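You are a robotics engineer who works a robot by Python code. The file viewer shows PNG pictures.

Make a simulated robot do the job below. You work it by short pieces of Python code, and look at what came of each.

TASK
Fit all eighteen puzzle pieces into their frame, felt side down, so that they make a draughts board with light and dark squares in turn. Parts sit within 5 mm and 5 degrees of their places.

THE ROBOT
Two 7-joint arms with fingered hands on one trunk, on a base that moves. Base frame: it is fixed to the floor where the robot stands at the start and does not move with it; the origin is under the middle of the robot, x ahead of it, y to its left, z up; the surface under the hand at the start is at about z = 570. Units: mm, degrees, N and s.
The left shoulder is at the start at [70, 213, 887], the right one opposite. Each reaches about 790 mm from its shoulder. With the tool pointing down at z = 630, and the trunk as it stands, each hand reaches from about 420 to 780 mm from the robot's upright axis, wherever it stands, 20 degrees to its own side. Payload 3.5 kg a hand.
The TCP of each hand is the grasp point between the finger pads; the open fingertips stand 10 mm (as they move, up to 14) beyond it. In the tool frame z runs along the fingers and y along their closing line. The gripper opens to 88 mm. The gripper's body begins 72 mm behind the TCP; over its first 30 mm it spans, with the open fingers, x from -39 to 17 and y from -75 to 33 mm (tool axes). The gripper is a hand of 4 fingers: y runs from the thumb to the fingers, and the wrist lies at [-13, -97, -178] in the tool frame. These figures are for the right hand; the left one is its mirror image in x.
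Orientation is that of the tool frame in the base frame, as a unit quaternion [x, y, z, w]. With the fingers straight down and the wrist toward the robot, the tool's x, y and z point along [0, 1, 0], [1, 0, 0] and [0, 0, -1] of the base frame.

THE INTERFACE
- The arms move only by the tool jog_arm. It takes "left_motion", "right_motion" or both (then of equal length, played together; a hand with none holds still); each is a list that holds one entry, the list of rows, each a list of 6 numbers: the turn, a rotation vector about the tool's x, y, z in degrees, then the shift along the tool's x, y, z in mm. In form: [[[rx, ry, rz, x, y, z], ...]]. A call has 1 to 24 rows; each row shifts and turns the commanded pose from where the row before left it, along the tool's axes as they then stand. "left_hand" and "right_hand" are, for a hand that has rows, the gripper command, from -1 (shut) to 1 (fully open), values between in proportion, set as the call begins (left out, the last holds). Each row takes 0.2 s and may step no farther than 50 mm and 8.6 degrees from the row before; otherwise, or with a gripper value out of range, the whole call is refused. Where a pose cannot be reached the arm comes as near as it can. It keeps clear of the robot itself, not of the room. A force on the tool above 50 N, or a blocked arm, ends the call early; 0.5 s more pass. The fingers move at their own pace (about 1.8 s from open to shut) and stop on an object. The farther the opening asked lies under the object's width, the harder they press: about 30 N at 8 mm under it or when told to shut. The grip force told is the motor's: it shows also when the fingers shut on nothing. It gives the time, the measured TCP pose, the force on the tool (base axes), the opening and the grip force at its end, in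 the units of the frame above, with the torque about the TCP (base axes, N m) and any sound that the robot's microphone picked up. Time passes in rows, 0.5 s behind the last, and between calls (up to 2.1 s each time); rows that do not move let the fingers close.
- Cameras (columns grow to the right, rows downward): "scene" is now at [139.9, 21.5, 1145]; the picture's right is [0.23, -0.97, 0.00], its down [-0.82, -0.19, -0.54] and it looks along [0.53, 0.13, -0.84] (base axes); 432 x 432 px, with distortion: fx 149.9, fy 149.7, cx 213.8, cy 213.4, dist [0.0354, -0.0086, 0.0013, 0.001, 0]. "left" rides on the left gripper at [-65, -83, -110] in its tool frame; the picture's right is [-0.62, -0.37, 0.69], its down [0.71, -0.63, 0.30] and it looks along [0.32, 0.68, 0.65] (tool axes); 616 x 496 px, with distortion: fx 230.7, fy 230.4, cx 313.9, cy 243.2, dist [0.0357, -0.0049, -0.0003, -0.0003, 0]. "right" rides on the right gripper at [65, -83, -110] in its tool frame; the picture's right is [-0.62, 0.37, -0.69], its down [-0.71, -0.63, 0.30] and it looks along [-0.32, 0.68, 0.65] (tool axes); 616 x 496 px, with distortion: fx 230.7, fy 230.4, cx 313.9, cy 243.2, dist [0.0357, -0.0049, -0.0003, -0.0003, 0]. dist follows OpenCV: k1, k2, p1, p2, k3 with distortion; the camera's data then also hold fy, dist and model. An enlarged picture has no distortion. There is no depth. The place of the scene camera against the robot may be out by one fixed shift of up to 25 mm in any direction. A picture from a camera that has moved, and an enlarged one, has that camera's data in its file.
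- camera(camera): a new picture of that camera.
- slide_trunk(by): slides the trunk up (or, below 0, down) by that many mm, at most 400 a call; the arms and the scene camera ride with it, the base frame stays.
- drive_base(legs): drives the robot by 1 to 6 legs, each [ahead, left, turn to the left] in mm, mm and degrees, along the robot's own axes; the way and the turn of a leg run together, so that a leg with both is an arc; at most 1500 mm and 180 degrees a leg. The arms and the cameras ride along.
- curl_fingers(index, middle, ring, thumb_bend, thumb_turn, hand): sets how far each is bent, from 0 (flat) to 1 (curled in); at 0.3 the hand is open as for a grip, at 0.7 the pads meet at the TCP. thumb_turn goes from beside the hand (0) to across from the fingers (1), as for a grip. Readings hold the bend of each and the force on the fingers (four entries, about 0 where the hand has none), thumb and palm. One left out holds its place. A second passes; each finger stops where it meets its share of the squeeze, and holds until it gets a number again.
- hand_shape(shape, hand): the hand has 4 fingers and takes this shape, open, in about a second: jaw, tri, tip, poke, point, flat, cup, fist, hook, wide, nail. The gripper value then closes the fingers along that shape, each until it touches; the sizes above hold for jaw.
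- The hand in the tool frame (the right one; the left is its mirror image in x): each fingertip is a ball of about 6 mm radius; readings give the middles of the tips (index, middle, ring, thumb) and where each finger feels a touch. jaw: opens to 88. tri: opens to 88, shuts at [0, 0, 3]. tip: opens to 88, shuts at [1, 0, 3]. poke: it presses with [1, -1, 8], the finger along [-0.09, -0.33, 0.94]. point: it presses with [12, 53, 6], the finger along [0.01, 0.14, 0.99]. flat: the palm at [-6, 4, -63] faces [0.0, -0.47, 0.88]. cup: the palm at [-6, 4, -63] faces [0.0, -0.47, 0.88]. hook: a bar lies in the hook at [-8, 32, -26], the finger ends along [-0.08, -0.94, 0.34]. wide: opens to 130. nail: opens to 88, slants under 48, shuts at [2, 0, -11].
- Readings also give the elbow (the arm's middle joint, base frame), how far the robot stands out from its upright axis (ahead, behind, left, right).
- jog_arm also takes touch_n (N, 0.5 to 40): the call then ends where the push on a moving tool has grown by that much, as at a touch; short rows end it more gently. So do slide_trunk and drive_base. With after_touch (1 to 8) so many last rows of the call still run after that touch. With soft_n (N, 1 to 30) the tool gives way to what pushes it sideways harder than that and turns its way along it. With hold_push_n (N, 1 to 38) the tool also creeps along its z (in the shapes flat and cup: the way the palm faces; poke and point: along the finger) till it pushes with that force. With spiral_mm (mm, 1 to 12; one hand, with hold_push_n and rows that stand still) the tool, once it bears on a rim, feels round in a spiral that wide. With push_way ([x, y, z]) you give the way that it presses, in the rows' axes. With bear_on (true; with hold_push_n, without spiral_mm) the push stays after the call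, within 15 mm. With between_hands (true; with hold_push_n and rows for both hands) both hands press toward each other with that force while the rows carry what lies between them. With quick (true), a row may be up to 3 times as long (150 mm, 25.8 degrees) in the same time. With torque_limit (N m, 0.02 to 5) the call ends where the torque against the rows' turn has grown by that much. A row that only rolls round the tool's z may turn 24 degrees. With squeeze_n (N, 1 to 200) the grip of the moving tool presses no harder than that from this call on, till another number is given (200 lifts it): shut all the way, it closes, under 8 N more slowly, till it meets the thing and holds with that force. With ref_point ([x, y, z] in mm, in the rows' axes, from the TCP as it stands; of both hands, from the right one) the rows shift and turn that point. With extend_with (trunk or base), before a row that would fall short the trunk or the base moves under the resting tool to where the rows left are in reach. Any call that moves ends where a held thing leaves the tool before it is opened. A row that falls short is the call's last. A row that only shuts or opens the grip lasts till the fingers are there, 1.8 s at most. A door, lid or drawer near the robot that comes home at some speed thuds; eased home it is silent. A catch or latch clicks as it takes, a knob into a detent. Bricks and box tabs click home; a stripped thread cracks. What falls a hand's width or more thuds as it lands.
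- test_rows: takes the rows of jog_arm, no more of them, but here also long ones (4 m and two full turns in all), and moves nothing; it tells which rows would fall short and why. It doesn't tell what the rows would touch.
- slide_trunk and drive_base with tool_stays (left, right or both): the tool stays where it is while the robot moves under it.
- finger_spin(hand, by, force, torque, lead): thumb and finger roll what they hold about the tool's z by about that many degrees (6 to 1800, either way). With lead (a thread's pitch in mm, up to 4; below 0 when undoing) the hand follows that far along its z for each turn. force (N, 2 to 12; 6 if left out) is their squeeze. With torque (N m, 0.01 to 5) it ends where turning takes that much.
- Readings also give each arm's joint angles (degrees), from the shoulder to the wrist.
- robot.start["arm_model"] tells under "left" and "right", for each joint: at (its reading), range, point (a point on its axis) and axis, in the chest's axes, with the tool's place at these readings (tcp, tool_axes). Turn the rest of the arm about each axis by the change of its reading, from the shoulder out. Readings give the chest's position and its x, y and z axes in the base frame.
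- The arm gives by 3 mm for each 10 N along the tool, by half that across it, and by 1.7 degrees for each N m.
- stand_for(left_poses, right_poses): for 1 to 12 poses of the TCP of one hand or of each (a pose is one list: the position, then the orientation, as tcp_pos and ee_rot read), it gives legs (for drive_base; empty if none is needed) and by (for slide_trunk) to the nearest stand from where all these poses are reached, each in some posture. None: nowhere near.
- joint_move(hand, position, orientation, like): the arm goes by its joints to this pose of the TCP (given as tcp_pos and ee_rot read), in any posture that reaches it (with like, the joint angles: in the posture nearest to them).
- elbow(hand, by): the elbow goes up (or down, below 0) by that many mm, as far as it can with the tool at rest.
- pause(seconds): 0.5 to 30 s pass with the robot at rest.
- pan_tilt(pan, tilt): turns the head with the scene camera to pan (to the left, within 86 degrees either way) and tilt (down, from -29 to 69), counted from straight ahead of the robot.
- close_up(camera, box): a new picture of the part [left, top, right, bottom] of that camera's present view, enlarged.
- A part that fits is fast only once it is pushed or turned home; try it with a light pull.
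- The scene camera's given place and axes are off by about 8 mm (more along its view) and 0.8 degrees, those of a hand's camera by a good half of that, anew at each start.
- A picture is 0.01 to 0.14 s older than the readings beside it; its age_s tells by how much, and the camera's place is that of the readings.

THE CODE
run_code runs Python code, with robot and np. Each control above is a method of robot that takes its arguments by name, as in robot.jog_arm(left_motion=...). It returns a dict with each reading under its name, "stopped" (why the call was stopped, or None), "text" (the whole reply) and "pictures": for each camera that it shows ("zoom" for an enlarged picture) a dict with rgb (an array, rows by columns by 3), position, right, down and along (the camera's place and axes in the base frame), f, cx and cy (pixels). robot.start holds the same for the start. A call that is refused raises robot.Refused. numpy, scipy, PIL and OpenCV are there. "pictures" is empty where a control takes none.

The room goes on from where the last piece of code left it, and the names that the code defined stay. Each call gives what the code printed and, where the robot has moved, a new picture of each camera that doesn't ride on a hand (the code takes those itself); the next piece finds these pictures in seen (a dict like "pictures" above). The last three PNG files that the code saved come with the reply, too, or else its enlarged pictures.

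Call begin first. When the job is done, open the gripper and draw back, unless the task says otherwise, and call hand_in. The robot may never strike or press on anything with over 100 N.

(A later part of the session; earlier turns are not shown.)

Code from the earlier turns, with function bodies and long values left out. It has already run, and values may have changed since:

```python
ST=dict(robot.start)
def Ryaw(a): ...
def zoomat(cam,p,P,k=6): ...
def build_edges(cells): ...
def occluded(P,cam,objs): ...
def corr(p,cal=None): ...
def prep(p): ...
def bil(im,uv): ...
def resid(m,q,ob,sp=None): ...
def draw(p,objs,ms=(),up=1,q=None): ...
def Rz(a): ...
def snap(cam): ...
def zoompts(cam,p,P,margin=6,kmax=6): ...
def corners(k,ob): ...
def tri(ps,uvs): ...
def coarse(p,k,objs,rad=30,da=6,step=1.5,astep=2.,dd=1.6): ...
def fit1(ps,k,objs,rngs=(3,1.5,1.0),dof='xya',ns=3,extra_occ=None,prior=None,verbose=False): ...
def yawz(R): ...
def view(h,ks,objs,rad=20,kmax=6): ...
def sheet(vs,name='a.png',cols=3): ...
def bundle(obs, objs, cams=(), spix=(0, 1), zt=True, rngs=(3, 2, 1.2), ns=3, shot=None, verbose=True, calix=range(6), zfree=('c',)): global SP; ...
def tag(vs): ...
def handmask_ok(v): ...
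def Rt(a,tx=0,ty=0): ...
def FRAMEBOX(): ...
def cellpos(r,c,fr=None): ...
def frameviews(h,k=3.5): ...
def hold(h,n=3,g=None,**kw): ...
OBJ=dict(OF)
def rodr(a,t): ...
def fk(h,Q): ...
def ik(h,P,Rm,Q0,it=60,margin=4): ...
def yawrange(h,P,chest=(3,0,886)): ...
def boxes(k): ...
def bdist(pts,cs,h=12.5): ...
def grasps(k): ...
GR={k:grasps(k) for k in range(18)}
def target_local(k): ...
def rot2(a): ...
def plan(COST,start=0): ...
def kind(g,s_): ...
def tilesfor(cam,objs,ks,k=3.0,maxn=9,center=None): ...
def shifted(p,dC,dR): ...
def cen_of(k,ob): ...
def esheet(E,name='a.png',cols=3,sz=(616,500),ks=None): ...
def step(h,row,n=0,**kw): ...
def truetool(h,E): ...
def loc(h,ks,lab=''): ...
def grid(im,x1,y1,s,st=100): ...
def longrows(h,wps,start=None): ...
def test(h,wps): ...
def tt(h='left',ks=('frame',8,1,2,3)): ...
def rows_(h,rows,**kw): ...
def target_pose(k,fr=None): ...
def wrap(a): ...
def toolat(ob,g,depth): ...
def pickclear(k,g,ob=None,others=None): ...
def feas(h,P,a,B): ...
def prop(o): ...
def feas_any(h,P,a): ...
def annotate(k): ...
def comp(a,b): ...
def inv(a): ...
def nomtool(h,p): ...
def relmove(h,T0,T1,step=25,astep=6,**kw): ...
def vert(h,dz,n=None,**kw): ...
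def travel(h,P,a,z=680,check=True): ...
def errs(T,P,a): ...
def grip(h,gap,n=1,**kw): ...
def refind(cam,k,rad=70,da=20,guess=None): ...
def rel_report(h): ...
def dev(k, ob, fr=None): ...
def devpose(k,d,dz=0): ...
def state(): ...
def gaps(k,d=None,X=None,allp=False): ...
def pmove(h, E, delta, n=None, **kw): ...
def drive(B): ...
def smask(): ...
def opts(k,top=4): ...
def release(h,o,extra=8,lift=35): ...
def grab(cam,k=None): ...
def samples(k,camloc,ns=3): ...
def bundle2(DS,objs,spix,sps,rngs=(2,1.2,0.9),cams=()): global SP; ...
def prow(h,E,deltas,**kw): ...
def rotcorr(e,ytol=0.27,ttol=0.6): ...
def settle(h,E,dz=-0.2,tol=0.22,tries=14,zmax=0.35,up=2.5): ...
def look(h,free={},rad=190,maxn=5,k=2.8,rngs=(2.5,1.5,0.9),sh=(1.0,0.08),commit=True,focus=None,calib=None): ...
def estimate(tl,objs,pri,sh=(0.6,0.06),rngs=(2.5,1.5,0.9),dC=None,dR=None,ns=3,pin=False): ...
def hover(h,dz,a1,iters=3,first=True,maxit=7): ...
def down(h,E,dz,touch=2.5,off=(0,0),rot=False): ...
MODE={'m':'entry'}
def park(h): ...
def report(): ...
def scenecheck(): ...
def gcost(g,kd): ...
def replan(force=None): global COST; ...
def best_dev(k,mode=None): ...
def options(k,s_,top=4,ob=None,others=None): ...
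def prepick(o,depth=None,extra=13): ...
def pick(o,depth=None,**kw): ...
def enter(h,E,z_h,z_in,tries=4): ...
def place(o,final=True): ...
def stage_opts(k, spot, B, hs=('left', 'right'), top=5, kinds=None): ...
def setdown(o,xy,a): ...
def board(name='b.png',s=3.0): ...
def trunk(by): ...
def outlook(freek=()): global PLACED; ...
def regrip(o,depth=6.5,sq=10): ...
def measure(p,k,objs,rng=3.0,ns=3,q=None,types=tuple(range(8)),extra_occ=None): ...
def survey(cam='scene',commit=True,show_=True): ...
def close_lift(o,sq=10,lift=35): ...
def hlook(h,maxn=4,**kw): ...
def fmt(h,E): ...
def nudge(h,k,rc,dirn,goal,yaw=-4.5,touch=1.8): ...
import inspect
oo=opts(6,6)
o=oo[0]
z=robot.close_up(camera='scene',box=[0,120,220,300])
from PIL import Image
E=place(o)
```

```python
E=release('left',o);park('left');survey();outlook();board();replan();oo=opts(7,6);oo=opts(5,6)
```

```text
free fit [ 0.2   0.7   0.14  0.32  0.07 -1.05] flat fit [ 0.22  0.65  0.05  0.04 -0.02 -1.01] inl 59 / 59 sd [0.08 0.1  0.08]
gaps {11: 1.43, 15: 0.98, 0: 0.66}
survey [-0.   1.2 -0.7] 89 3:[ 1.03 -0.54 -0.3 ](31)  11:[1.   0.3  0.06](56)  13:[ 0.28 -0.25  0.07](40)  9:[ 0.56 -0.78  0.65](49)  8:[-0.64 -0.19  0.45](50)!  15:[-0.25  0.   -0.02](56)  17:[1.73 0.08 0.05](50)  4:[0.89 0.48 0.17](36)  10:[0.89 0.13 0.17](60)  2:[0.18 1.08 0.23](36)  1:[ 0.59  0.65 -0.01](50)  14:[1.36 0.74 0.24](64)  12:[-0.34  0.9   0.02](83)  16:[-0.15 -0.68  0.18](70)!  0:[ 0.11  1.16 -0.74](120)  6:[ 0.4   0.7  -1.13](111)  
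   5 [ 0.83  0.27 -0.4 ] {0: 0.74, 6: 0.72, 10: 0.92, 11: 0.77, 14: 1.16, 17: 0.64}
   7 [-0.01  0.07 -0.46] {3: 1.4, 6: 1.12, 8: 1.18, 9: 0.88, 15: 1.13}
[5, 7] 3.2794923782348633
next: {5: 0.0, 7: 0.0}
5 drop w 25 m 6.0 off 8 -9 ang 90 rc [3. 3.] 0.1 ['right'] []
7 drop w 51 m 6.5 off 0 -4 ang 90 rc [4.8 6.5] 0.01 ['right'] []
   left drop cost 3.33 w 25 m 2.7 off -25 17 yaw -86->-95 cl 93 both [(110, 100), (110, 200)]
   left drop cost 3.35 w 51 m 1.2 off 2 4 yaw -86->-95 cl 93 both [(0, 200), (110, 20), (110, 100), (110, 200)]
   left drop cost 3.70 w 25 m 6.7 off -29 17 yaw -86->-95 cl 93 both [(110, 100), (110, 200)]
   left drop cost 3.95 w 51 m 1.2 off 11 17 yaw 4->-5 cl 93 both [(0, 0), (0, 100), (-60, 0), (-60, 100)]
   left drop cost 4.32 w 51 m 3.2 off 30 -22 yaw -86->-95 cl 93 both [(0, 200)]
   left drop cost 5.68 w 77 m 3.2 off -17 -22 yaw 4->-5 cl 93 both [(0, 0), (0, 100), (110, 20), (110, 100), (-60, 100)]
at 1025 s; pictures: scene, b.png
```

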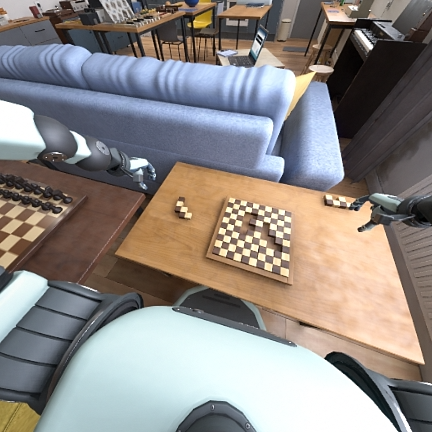

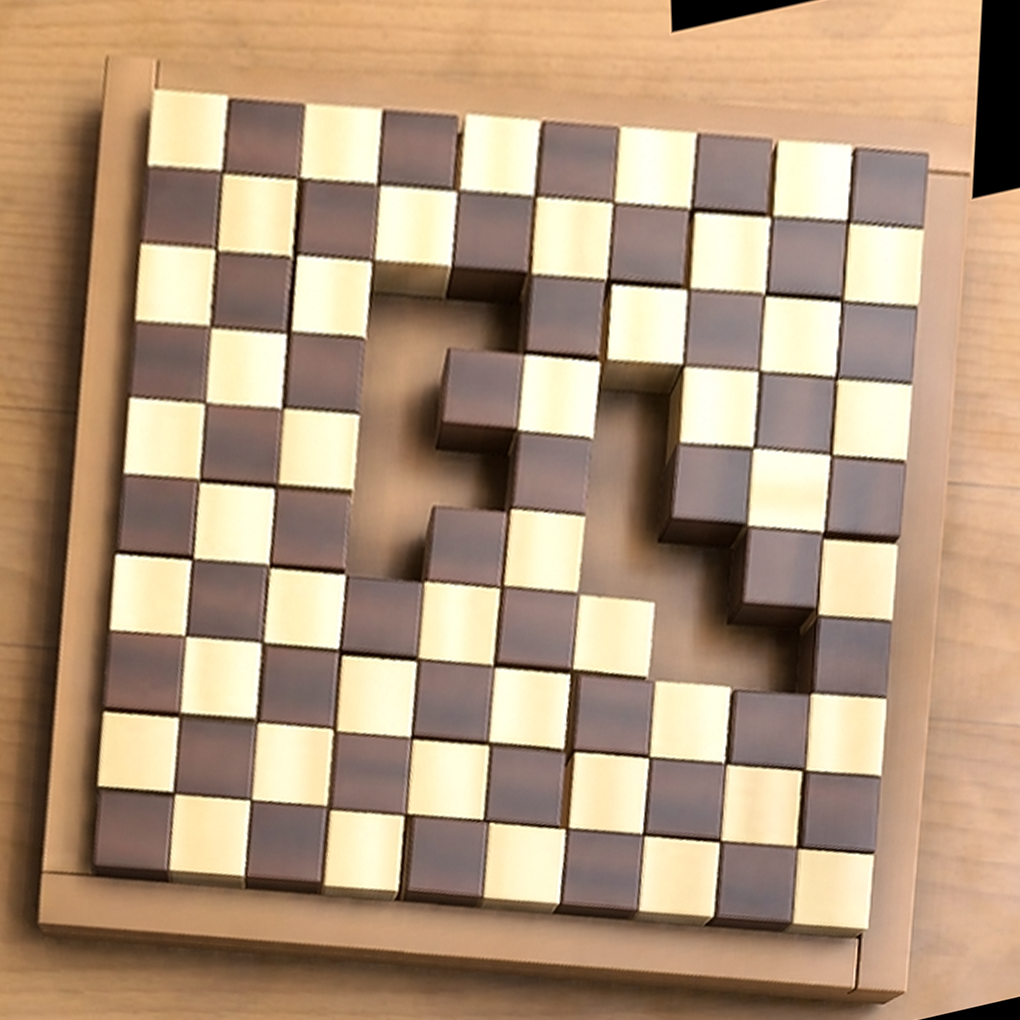

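```python
print(OBJ[5][0],yawz(OBJ[5][1]),yawz(target_pose(5)[1]))
for B in [(108,200),(108,100),(108,20)]:
    print(B);fin,out=stage_opts(5,None,B)
print(OBJ[7][0],yawz(OBJ[7][1]),yawz(target_pose(7)[1]))
for B in [(108,200),(108,20)]:
    print(B);fin,out=stage_opts(7,None,B)
```

```text
[ 772.455 -171.118  569.554] -0.8765498172555258 -94.52001142690628
(108, 200)
final grip right drop ang 180 w 25 m 6.0 off 8 -9 a1 85 cost 1.26
final grip left drop ang 180 w 25 m 5.0 off 7 -9 a1 85 cost 1.27
final grip left drop ang 0 w 51 m 3.2 off 17 -4 a1 -95 cost 2.00
final grip left drop ang 90 w 25 m 3.0 off 13 -35 a1 -5 cost 3.13
first grip right ang 0 w 51 m 3.2 off 17 -4 a0 -1 [ 759. -223.  586.] cl 93
(108, 100)
final grip right drop ang 180 w 25 m 6.0 off 8 -9 a1 85 cost 1.26
final grip left drop ang 180 w 25 m 5.0 off 7 -9 a1 85 cost 1.27
final grip left drop ang 0 w 51 m 3.2 off 17 -4 a1 -95 cost 2.00
final grip left drop ang 90 w 25 m 3.0 off 13 -35 a1 -5 cost 3.13
first grip right ang 0 w 51 m 3.2 off 17 -4 a0 -1 [ 759. -223.  586.] cl 93
(108, 20)
final grip right drop ang 180 w 25 m 6.0 off 8 -9 a1 85 cost 1.26
final grip left drop ang 180 w 25 m 5.0 off 7 -9 a1 85 cost 1.27
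final grip left drop ang 0 w 51 m 3.2 off 17 -4 a1 -95 cost 2.00
final grip left drop ang 90 w 25 m 3.0 off 13 -35 a1 -5 cost 3.13
first grip right ang 0 w 51 m 3.2 off 17 -4 a0 -1 [ 759. -223.  586.] cl 93
[618.137 469.293 569.554] 3.6030942135386987 -4.520011426906274
(108, 200)
final grip right drop ang 90 w 51 m 6.5 off -0 -4 a1 85 cost 1.02
final grip left drop ang 270 w 25 m 2.7 off -25 17 a1 -95 cost 3.28
final grip left drop ang 0 w 51 m 1.2 off 11 17 a1 -5 cost 3.95
final grip right drop ang 0 w 51 m 1.2 off 11 17 a1 -5 cost 3.95
first grip left ang 90 w 51 m 6.5 off -0 -4 a0 94 [571. 453. 586.] cl 93
first grip left ang 180 w 51 m 3.2 off -9 -17 a0 -176 [555. 439. 586.] cl 93
first grip left ang 270 w 25 m 2.7 off -25 17 a0 -86 [595. 468. 586.] cl 93
first grip left ang 0 w 51 m 1.2 off 11 17 a0 4 [555. 437. 586.] cl 93
(108, 20)
final grip right drop ang 90 w 51 m 6.5 off -0 -4 a1 85 cost 1.02
final grip left drop ang 270 w 25 m 2.7 off -25 17 a1 -95 cost 3.28
final grip left drop ang 0 w 51 m 1.2 off 11 17 a1 -5 cost 3.95
final grip right drop ang 0 w 51 m 1.2 off 11 17 a1 -5 cost 3.95
first grip left ang 90 w 51 m 6.5 off -0 -4 a0 94 [571. 453. 586.] cl 93
first grip left ang 180 w 51 m 3.2 off -9 -17 a0 -176 [555. 439. 586.] cl 93
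first grip left ang 270 w 51 m 1.2 off 2 4 a0 -86 [569. 453. 586.] cl 93
first grip left ang 0 w 51 m 1.2 off 11 17 a0 4 [555. 437. 586.] cl 93
at 1025 s; pictures: none, as the robot has not moved
```

```python
for B in [(108,200),(108,100),(50,100),(0,100)]:
    print(B,'pick',round(float(feas('right',np.array([759,-223,586.]),-1,B)),2),'place',round(float(feas('right',toolat(target_pose(5),[f for f in stage_opts.__globals__['GR'][5] if f['ang']==180][0],5)[0],85,B)),2))
    for xy in [(560,-150),(620,-170),(560,-220)]:
        print('  ',xy,[(a,round(float(feas('right',np.array([*xy,586.]),a,B)),1)) for a in(-90,-60,-30,-10,0,30,120,150,170,180)])
```

```text
(108, 200) pick 1.0 place 1.0
   (560, -150) [(-90, 1.0), (-60, 1.0), (-30, 1.0), (-10, 1.0), (0, 1.0), (30, 1.0), (120, 1.0), (150, 1.0), (170, 1.0), (180, 1.0)]
   (620, -170) [(-90, 1.0), (-60, 1.0), (-30, 1.0), (-10, 1.0), (0, 1.0), (30, 1.0), (120, 0.8), (150, 0.2), (170, 0.8), (180, 0.8)]
   (560, -220) [(-90, 1.0), (-60, 1.0), (-30, 1.0), (-10, 1.0), (0, 1.0), (30, 1.0), (120, 1.0), (150, 1.0), (170, 1.0), (180, 1.0)]
(108, 100) pick 1.0 place 1.0
   (560, -150) [(-90, 1.0), (-60, 1.0), (-30, 1.0), (-10, 1.0), (0, 1.0), (30, 1.0), (120, 1.0), (150, 1.0), (170, 1.0), (180, 1.0)]
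   (620, -170) [(-90, 1.0), (-60, 1.0), (-30, 1.0), (-10, 1.0), (0, 1.0), (30, 1.0), (120, 1.0), (150, 1.0), (170, 1.0), (180, 1.0)]
   (560, -220) [(-90, 1.0), (-60, 1.0), (-30, 1.0), (-10, 1.0), (0, 1.0), (30, 1.0), (120, 1.0), (150, 1.0), (170, 1.0), (180, 1.0)]
(50, 100) pick 0.95 place 1.0
   (560, -150) [(-90, 1.0), (-60, 1.0), (-30, 1.0), (-10, 1.0), (0, 1.0), (30, 1.0), (120, 1.0), (150, 1.0), (170, 1.0), (180, 1.0)]
   (620, -170) [(-90, 1.0), (-60, 1.0), (-30, 1.0), (-10, 1.0), (0, 1.0), (30, 1.0), (120, 0.0), (150, 0.0), (170, 0.0), (180, 0.0)]
   (560, -220) [(-90, 1.0), (-60, 1.0), (-30, 1.0), (-10, 1.0), (0, 1.0), (30, 1.0), (120, 1.0), (150, 1.0), (170, 1.0), (180, 1.0)]
(0, 100) pick 0.02 place 0.77
   (560, -150) [(-90, 1.0), (-60, 1.0), (-30, 1.0), (-10, 1.0), (0, 1.0), (30, 1.0), (120, 0.0), (150, 0.0), (170, 0.0), (180, 0.0)]
   (620, -170) [(-90, 0.9), (-60, 1.0), (-30, 1.0), (-10, 1.0), (0, 1.0), (30, 1.0), (120, 0.0), (150, 0.0), (170, 0.0), (180, 0.0)]
   (560, -220) [(-90, 1.0), (-60, 1.0), (-30, 1.0), (-10, 1.0), (0, 1.0), (30, 1.0), (120, 0.0), (150, 0.0), (170, 0.0), (180, 0.0)]
at 1025 s; pictures: none, as the robot has not moved
```

```python
fin,out=stage_opts(5,None,(108,205));o=out[0];E=pick(o);esheet(E)
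print(test('right',[([600,-160,655],Ryaw(-45)),([600,-160,655],Ryaw(-90)),([600,-160,586],Ryaw(-90))])['text'])
```

```text
final grip right drop ang 180 w 25 m 6.0 off 8 -9 a1 85 cost 1.26
final grip left drop ang 180 w 25 m 5.0 off 7 -9 a1 85 cost 1.27
final grip left drop ang 0 w 51 m 3.2 off 17 -4 a1 -95 cost 2.00
final grip left drop ang 90 w 25 m 3.0 off 13 -35 a1 -5 cost 3.13
first grip right ang 0 w 51 m 3.2 off 17 -4 a0 -1 [ 759. -223.  586.] cl 93
Traceback (most recent call last):
  File "code57", line 41, in pick
    prepick(o,depth,**kw);return close_lift(o)
    ~~~~~~~^^^^^^^^^^^^^^
  File "code57", line 24, in prepick
    E=look(h,free={k:SIG_T},rngs=(3.5,2,1) if dz==32 else (2,1),maxn=2,rad=160)
  File "code50", line 27, in look
    tl+=tilesfor(h,objs,[j for j in pri if j!=main],k=k,maxn=maxn,center=(c,rad))[1]
        ~~~~~~~~^^^^^^^^^^^^^^^^^^^^^^^^^^^^^^^^^^^^^^^^^^^^^^^^^^^^^^^^^^^^^^^^^
  File "code23", line 12, in tilesfor
    pts=np.concatenate(pts);pts=pts[(pts[:,0]>2)&(pts[:,0]<w-2)&(pts[:,1]>2)&(pts[:,1]<h-2)]
ValueError: need at least one array to concatenate
at 1028 s; pictures: scene, 4416_zoom.png
```

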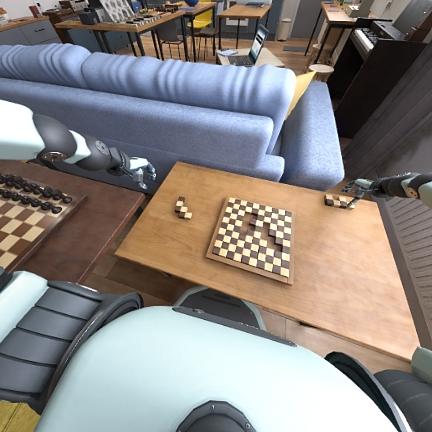

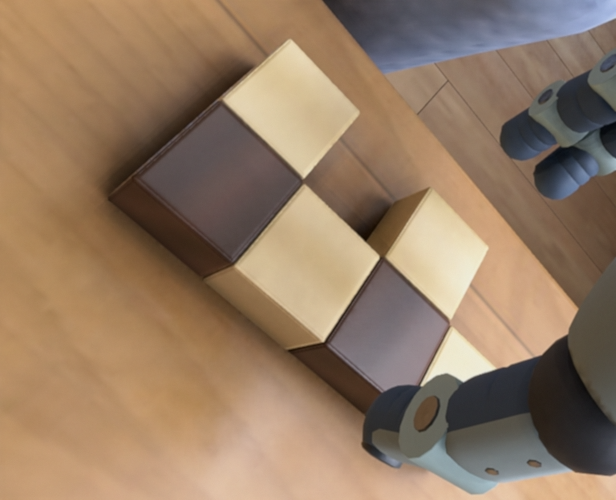

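```python
src=inspect.getsource(tilesfor).replace("    pts=np.concatenate(pts);","    if not pts:return p,[]\n    pts=np.concatenate(pts);")
exec(src,globals())
E=pick(o);esheet(E)
print(test('right',[([600,-160,655],Ryaw(-45)),([600,-160,655],Ryaw(-90)),([600,-160,586],Ryaw(-90))])['text'])
```

```text
pick err [  0.54  -0.88 -33.08   0.43  -0.25  -0.05] inl 78 / 78
pick err [  1.78  -0.17 -16.29  -0.26   0.21  -0.12] inl 79 / 79
pick err [-2.1   0.84 -0.8   0.43 -0.38  0.3 ] inl 78 / 78
  err [-0.81 -0.78  0.13  0.4  -0.46  0.44]
view bias [ 0.   -0.01 -0.02] [-0.    0.02 -0.02]
in hand: cen [16.53 -5.21  5.23] tilt [-0.41 -0.4 ] yaw 0.43 gap 63.3 gf 0.0 [0.1, 0.0, 0.0, 0.0, 0.0, 0.0]
in hand: cen [17.19 -4.52  5.18] tilt [-0.56  0.3 ] yaw 0.91 gap 45.4 gf 10.6 [4.4, 5.1, 0.1, 0.0, 9.5, 0.0]
inl 60 / 60 grip z -0.68 -> -0.95
every row is in reach
right fingertips at the last pose, as now bent (base frame): [[607.0, -190.0, 582.0], [593.0, -190.0, 582.0], [579.0, -157.0, 640.0], [600.0, -131.0, 583.0]]
at 1038 s; pictures: scene, a.png
```

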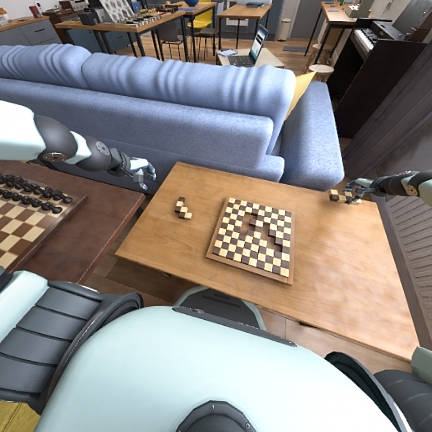

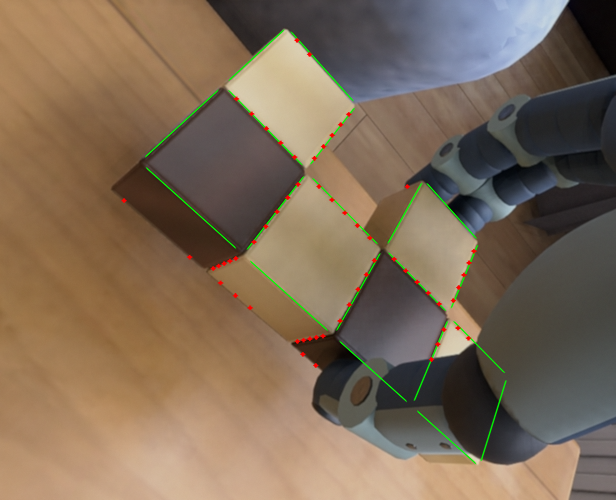

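```python
E=setdown(o,(590,-105),-90);oo=opts(5,6);esheet(E)
```

```text
clear of pieces 79 frame 60 min x 533.0
set z 0.2 [0.9, 0.0, -0.3]
staged [ 624.9 -121.5  569.6] -88.9 69
   right drop cost 1.30 w 25 m 6.0 off 8 -9 yaw 91->85 cl 46 both [(0, 100), (110, 20), (110, 100), (110, 200)]
   right drop cost 1.49 w 51 m 3.5 off -10 4 yaw 91->85 cl 48 both [(0, 100), (110, 20), (110, 100), (110, 200)]
   right drop cost 1.50 w 51 m 4.5 off -11 4 yaw 91->85 cl 48 both [(0, 100), (110, 20), (110, 100), (110, 200)]
   left drop cost 2.05 w 51 m 3.2 off 17 -4 yaw -89->-95 cl 49 both [(110, 20)]
   right drop cost 2.83 w 51 m 3.5 off -24 4 yaw 91->85 cl 49 both [(0, 100), (110, 20), (110, 100), (110, 200)]
   right drop cost 3.13 w 25 m 3.0 off 13 -35 yaw 1->-5 cl 81 both [(0, 100), (0, 200), (110, 100), (110, 200), (-60, 200)]
at 1050 s; pictures: scene, a.png
```

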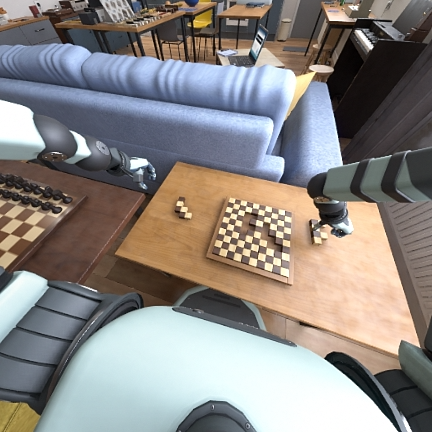

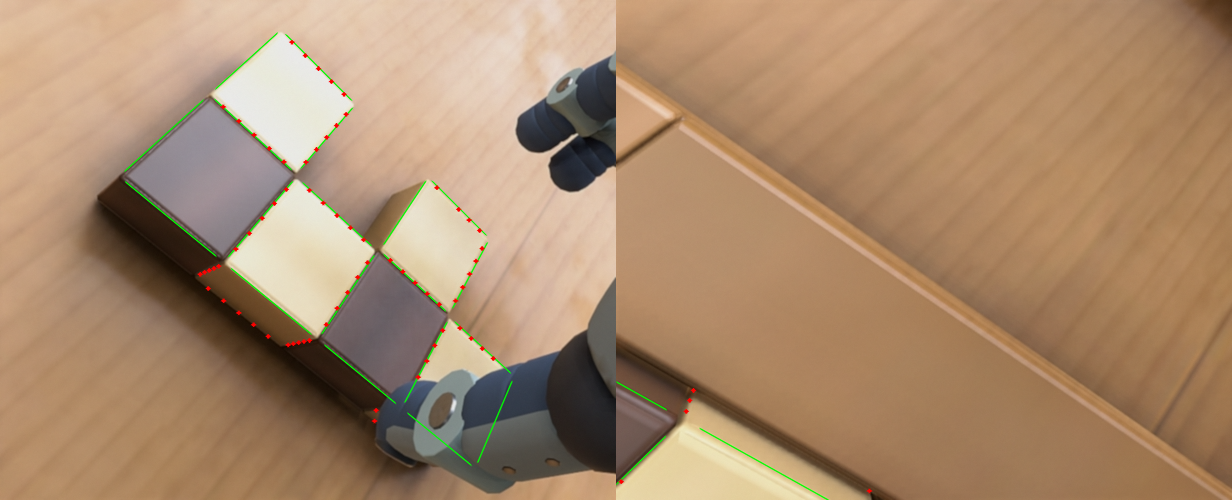

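```python
o=oo[0];E=pick(o);esheet(E)
```

```text
pick err [  2.39   0.07 -32.89  -0.1   -0.23   0.28] inl 109 / 109
pick err [ -0.63  -1.24 -15.4   -0.21   0.16  -0.23] inl 99 / 99
pick err [-0.59  0.77  0.5   0.31  0.25 -0.21] inl 97 / 97
  err [-0.27  0.59 -0.13  0.29  0.24 -0.19]
view bias [-0.1  -0.12  0.17] [-0.03  0.12  0.08]
in hand: cen [ 7.96 -7.93  9.37] tilt [-0.36 -0.23] yaw 179.80 gap 38.0 gf 0.0 [0.1, 0.0, 0.1, 0.0, 0.0, 0.1]
in hand: cen [ 8.2  -9.03  9.31] tilt [-0.4  -0.31] yaw 178.78 gap 20.1 gf 10.2 [4.0, 5.5, 0.0, 0.0, 9.5, 0.1]
inl 86 / 86 grip z 3.35 -> 3.29
at 1068 s; pictures: scene, a.png
```

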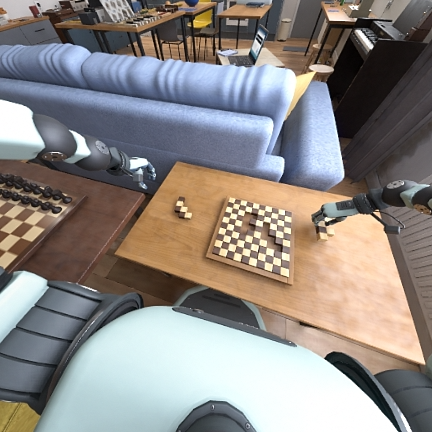

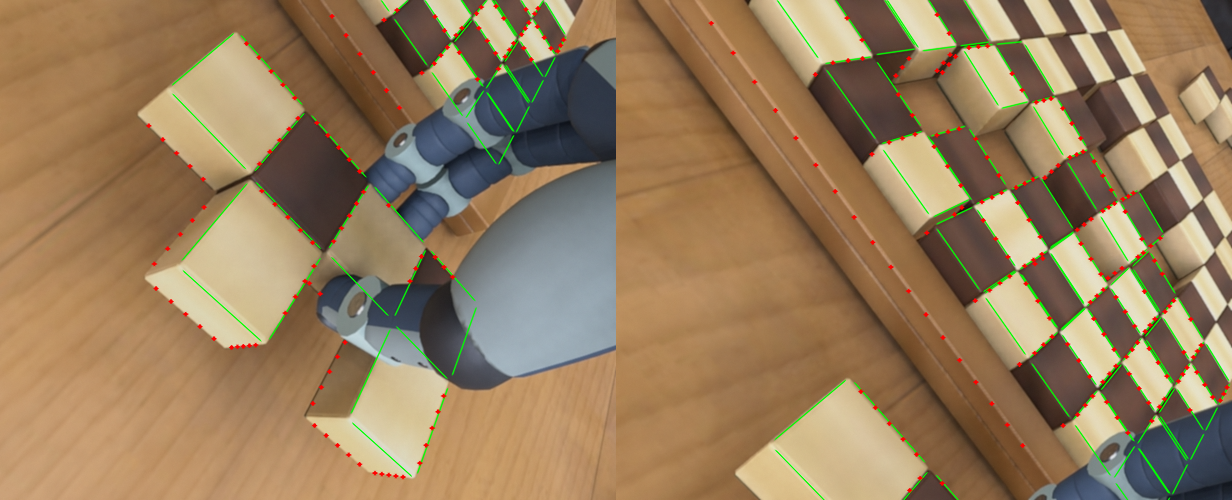

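```python
h='right';MODE['m']='entry';E=hover(h,20.5,o['a1'],iters=2);esheet(E)
```

```text
hover dev [ 1.49 -0.02 27.37  0.62  0.03 -0.39] gaps {11: 0.48, 17: 0.97, 10: 0.26, 14: 1.39, 0: 0.44, 6: 0.34} inl 154 F [0.1, 0.2, -0.6] hand [ -0.4  -0.3 178.8] sl -0.1
 hover dev [-0.02  0.78 20.9  -0.04 -0.11 -0.38] gaps {11: 1.35, 17: 0.2, 10: 0.47, 14: 0.59, 0: 0.75, 6: -0.11} inl 165 F [0.3, -0.5, 0.2] hand [ -0.3  -0.3 178.8] sl -0.1
 hover dev [ 0.8   0.07 21.91 -0.87 -0.68 -2.3 ] gaps {11: -0.91, 17: -0.05, 10: 0.29, 14: -0.58, 0: 0.91, 6: 0.0} inl 155 F [0.3, 0.5, -0.4] hand [  0.6   0.2 176.9] sl -0.5
 hover dev [ 1.62  0.34 20.81 -0.13  0.23 -0.47] gaps {11: 0.85, 17: 0.63, 10: 0.13, 14: 0.92, 0: 0.82, 6: 0.25} inl 155 F [0.8, 0.8, -1.0] hand [  0.5   0.2 177.1] sl -0.5
goal [ 0.85  0.3  -0.43] mean [ 1.11  0.31 20.61] gaps at goal {11: 0.85, 17: 0.69, 10: 0.92, 14: 1.0, 0: 0.74, 6: 0.72}
at 1075 s; pictures: scene, a.png
```

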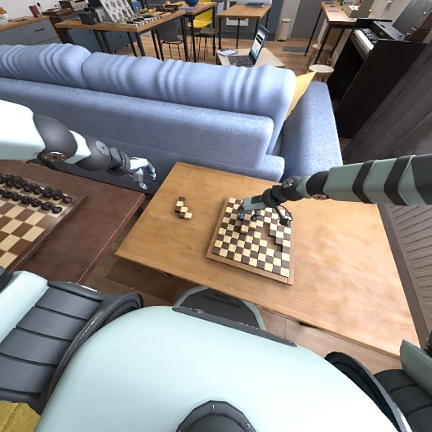

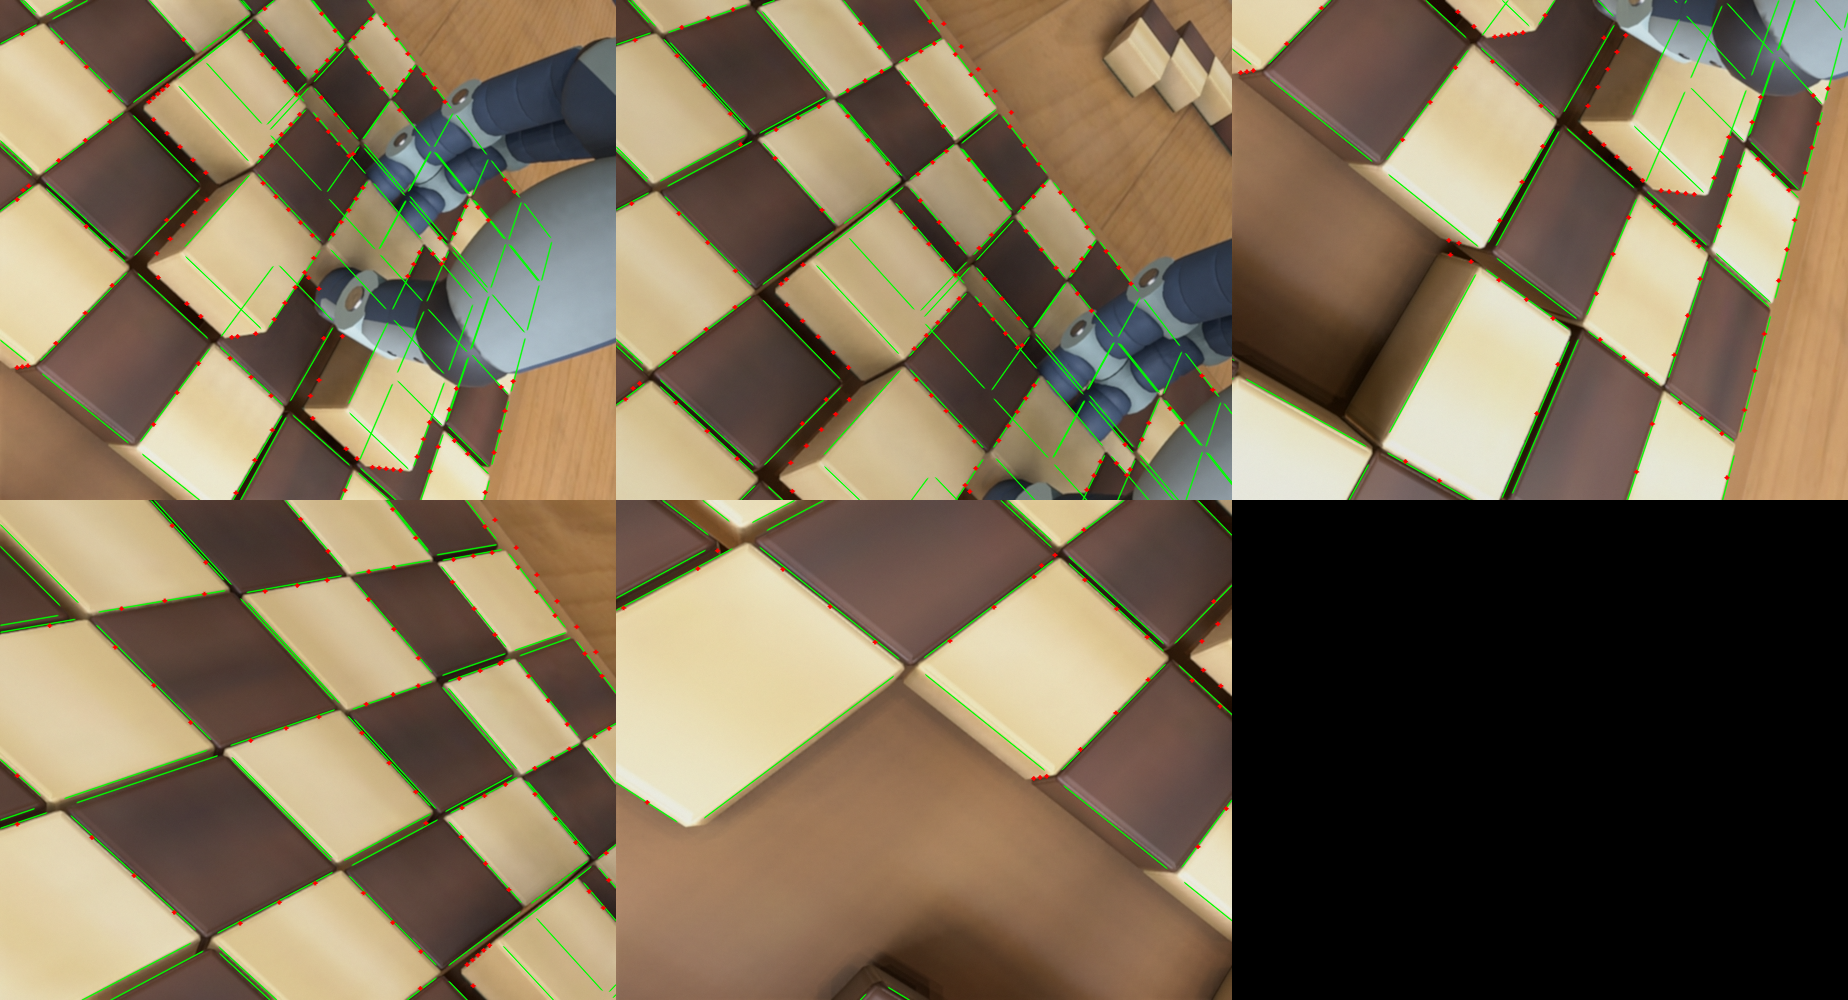

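```python
E=enter(h,E,20.5,14);MODE['m']='final';E=settle(h,E,dz=11.6,zmax=0.4,tol=0.33,tries=8);print(best_dev(5)[0]);esheet(E)
```

```text
to 14.0: dev [ 0.99  0.5  14.33 -0.05  0.13 -0.1 ] gaps {11: 1.3, 17: 0.66, 10: 0.67, 14: 1.09, 0: 0.68, 6: 0.7} inl 183 F [0.9, 0.9, -0.7] hand [  0.4   0.3 177.6] sl -0.5
   (piece 0 moved by [ 0.06 -0.35 -0.48])
 try 0 dev [ 1.18  0.23 12.05 -0.01  0.3   0.18] gaps {11: 1.16, 17: 1.06, 10: 0.65, 14: 1.53, 0: 0.62, 6: 0.38} inl 151 F [0.3, 0.5, -0.7] hand [  0.4   0.2 177.8] sl -0.5
 try 1 dev [ 0.35  0.13 12.16 -0.02  0.22 -0.12] gaps {11: 0.83, 17: 1.03, 10: 1.02, 14: 1.45, 0: 0.69, 6: 0.28} inl 141 F [0.7, -0.1, -0.8] hand [  0.4   0.3 178. ] sl -0.4
 try 2 dev [ 0.02  0.69 11.24 -0.04  0.1   0.12] gaps {11: 1.58, 17: 0.59, 10: 0.33, 14: 1.01, 0: 0.34, 6: 0.08} inl 152 F [-0.8, -0.2, -0.6] hand [  0.4   0.4 178.2] sl -0.4
 try 3 dev [ 0.8   0.53 11.93 -0.05  0.08  0.22] gaps {11: 1.46, 17: 0.79, 10: 0.4, 14: 1.22, 0: 1.0, 6: 0.55} inl 157 F [0.1, -0.3, -0.9] hand [  0.4   0.4 178.3] sl -0.4
accepted
[ 0.669  0.233 -0.208]
at 1079 s; pictures: scene, a.png
```

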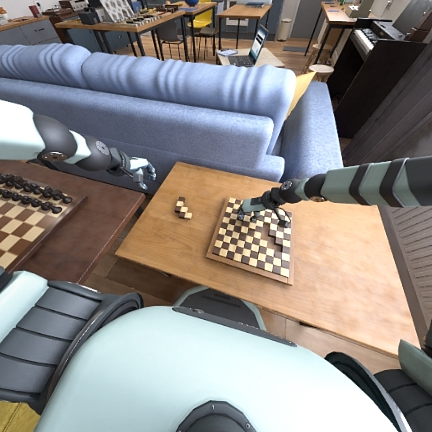

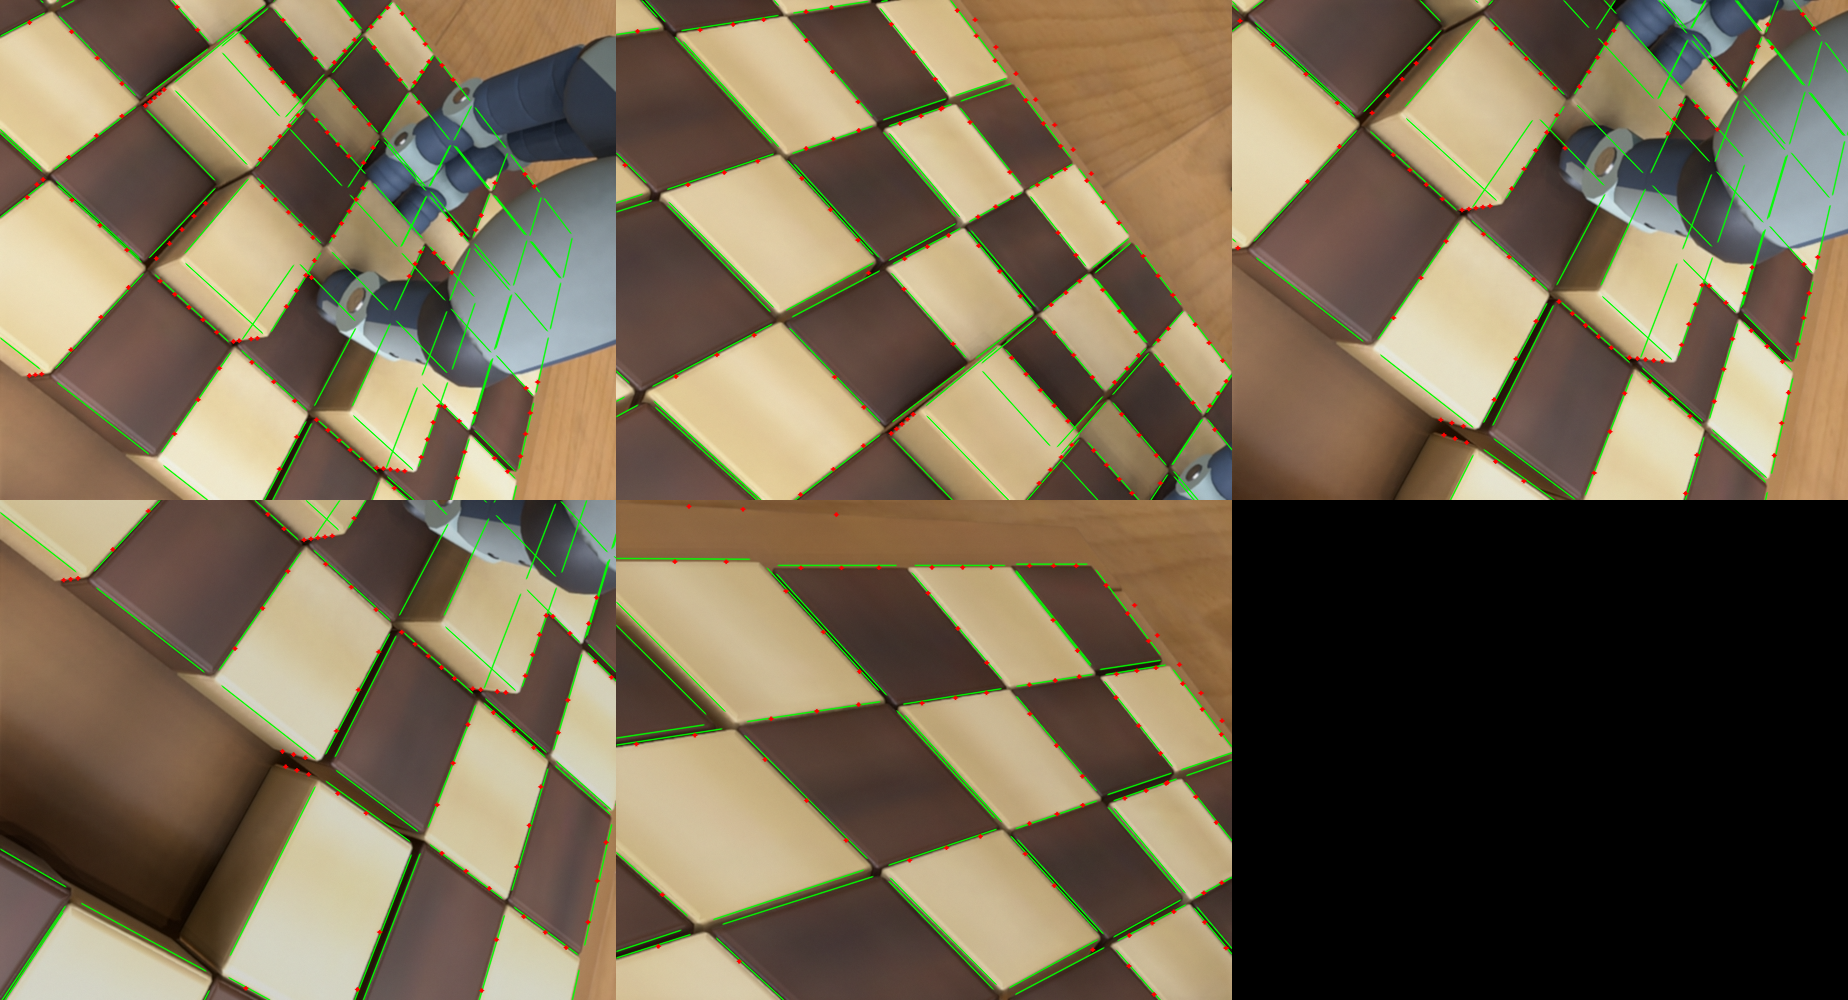

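```python
E=release(h,o);esheet(E)
```

```text
free fit [ 0.09  0.38  0.23  0.04  0.07 -0.74] flat fit [ 0.12  0.44  0.09  0.01  0.01 -0.76] inl 79 / 79 sd [0.08 0.1  0.08]
gaps {11: 0.62, 17: 0.4, 10: 0.93, 14: 0.51, 0: 0.82, 6: 0.18}
at 1082 s; pictures: scene, a.png
```

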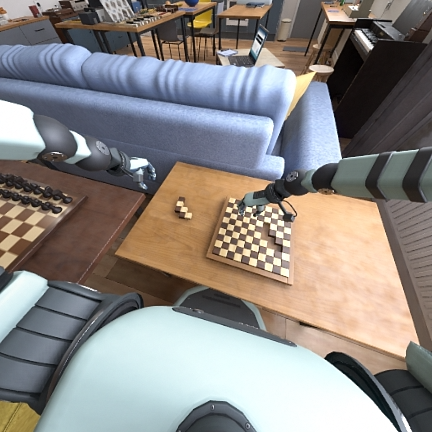

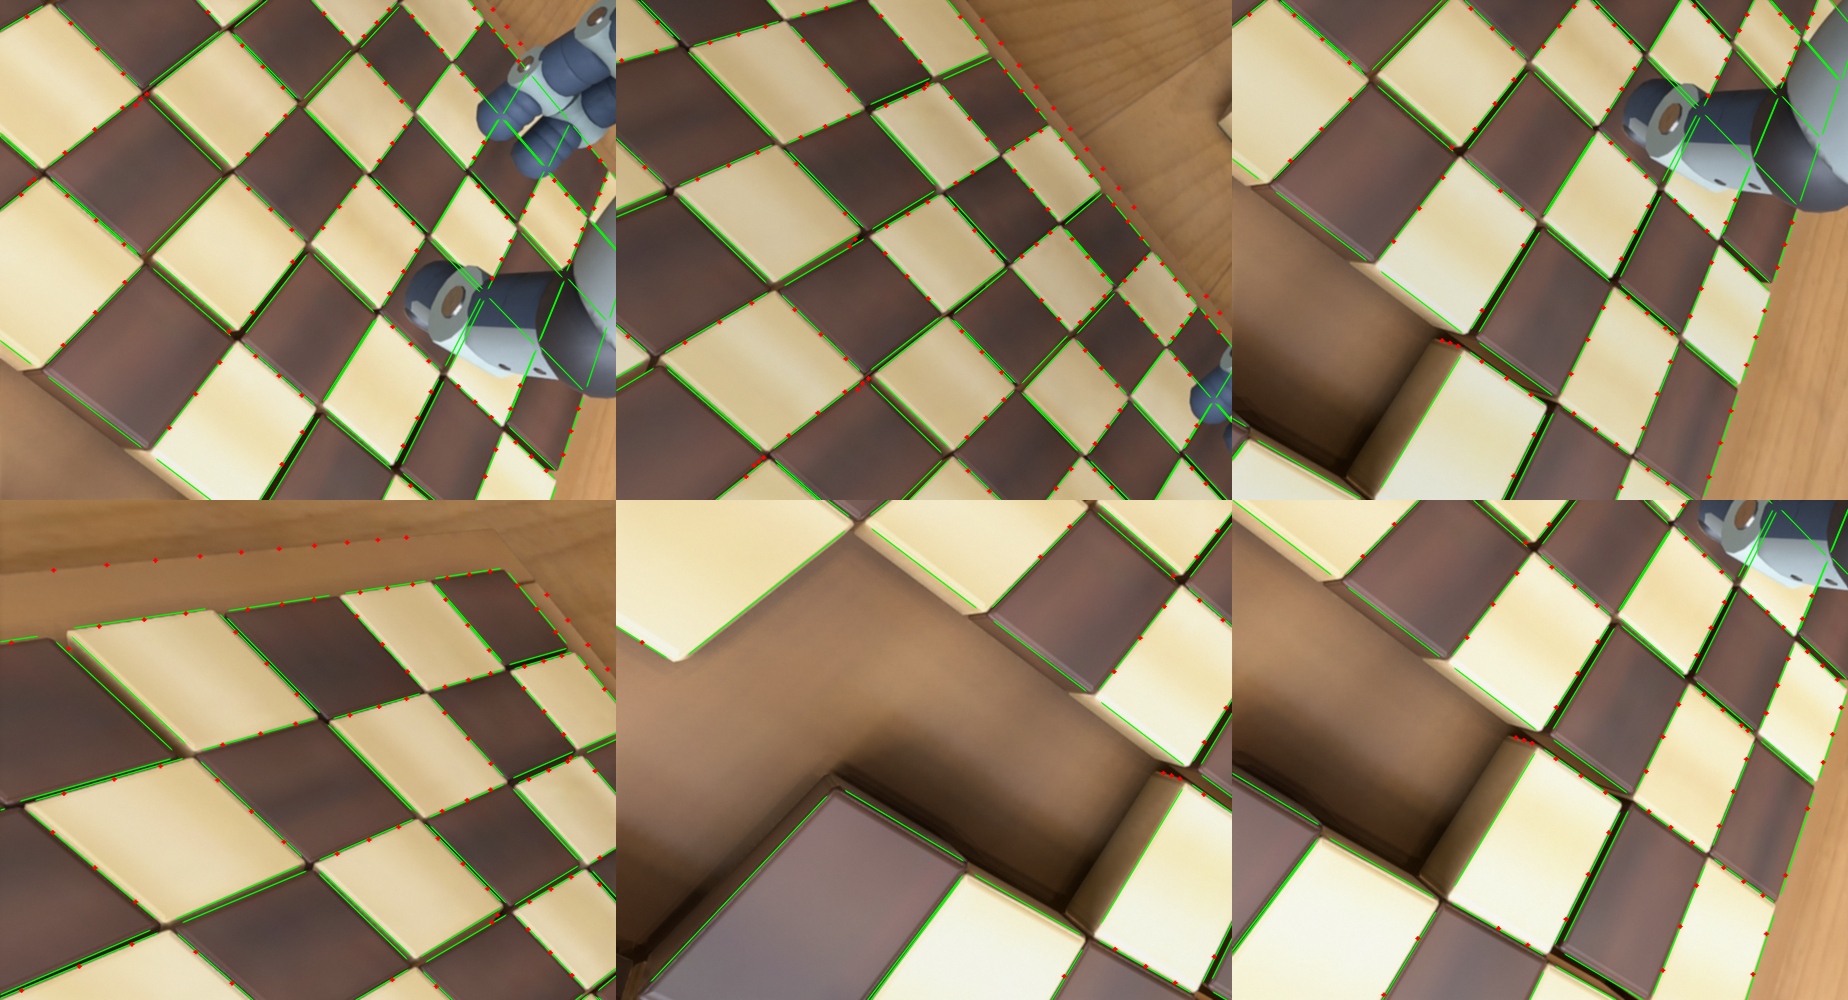

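```python
park('right');survey();outlook();board();scenecheck()
g7=sorted(GR[7],key=lambda g:gcost(g,'drop'))[0];P0,a0=toolat(OBJ[7],g7,5);print(g7['ang'],g7['w'],P0,wrap(a0))
for xy in [(571,453),(571,400),(560,350),(500,350),(620,350)]:
    print(xy,[(a,round(float(feas('right',np.array([*xy,586.]),a,(108,205))),1),round(float(feas('left',np.array([*xy,586.]),a,(108,205))),1)) for a in(30,60,75,94,120)])
print(test('right',[([560,100,680],Ryaw(60)),([571,300,680],Ryaw(94)),([571,453,680],Ryaw(94)),(P0,Ryaw(94))])['text'])
```

```text
survey [-0.   0.9 -0.7] 89 3:[ 1.03 -0.57 -0.09](31)  11:[0.99 0.24 0.05](56)  13:[ 0.24 -0.29  0.08](40)  9:[ 0.51 -0.82  0.62](48)  8:[-0.66 -0.21  0.41](47)  15:[-0.28 -0.08 -0.03](54)  17:[ 1.78  0.25 -0.06](58)  4:[0.94 0.49 0.18](37)  10:[0.94 0.19 0.  ](60)  2:[0.22 1.09 0.24](39)  1:[ 0.6   0.63 -0.06](48)  14:[1.37 0.74 0.18](63)  12:[-0.36  0.85 -0.07](82)  16:[-0.16 -0.72  0.15](70)  0:[-0.05  0.52 -1.18](114)  6:[ 0.16  0.39 -0.89](109)  5:[ 0.17  0.35 -0.87](115)  
   7 [-0.04 -0.03 -0.43] {3: 1.3, 6: 1.1, 8: 1.11, 9: 0.88, 15: 1.1}
{7: (63, [-0.1, -0.2])}
90 51 [571.049 453.303 585.504] 93.60309421353872
(571, 453) [(30, 0.0, 1.0), (60, 0.0, 1.0), (75, 0.0, 1.0), (94, 0.0, 1.0), (120, 0.0, 1.0)]
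(571, 400) [(30, 0.0, 1.0), (60, 0.0, 1.0), (75, 0.0, 1.0), (94, 0.0, 1.0), (120, 0.0, 0.9)]
(560, 350) [(30, 1.0, 1.0), (60, 1.0, 1.0), (75, 1.0, 1.0), (94, 1.0, 0.6), (120, 0.8, 0.0)]
(500, 350) [(30, 0.8, 0.8), (60, 0.8, 0.8), (75, 0.8, 0.8), (94, 0.8, 0.5), (120, 0.8, 0.0)]
(620, 350) [(30, 1.0, 1.0), (60, 1.0, 1.0), (75, 1.0, 1.0), (94, 0.9, 0.5), (120, 0.1, 0.0)]
right hand would fall short: row 4 (row 4: joint 2 at its end (1 is at the shoulder); short by 52.0 mm and 0.0 degrees; the last pose is in reach with the trunk moved by -50.0 mm; with extend_with the robot looks for a place from which the rows are in reach)
right fingertips at the last pose, as now bent (base frame): [[564.0, 476.0, 582.0], [578.0, 478.0, 582.0], [594.0, 450.0, 632.0], [574.0, 431.0, 583.0]]
at 1088 s; pictures: scene, b.png
```

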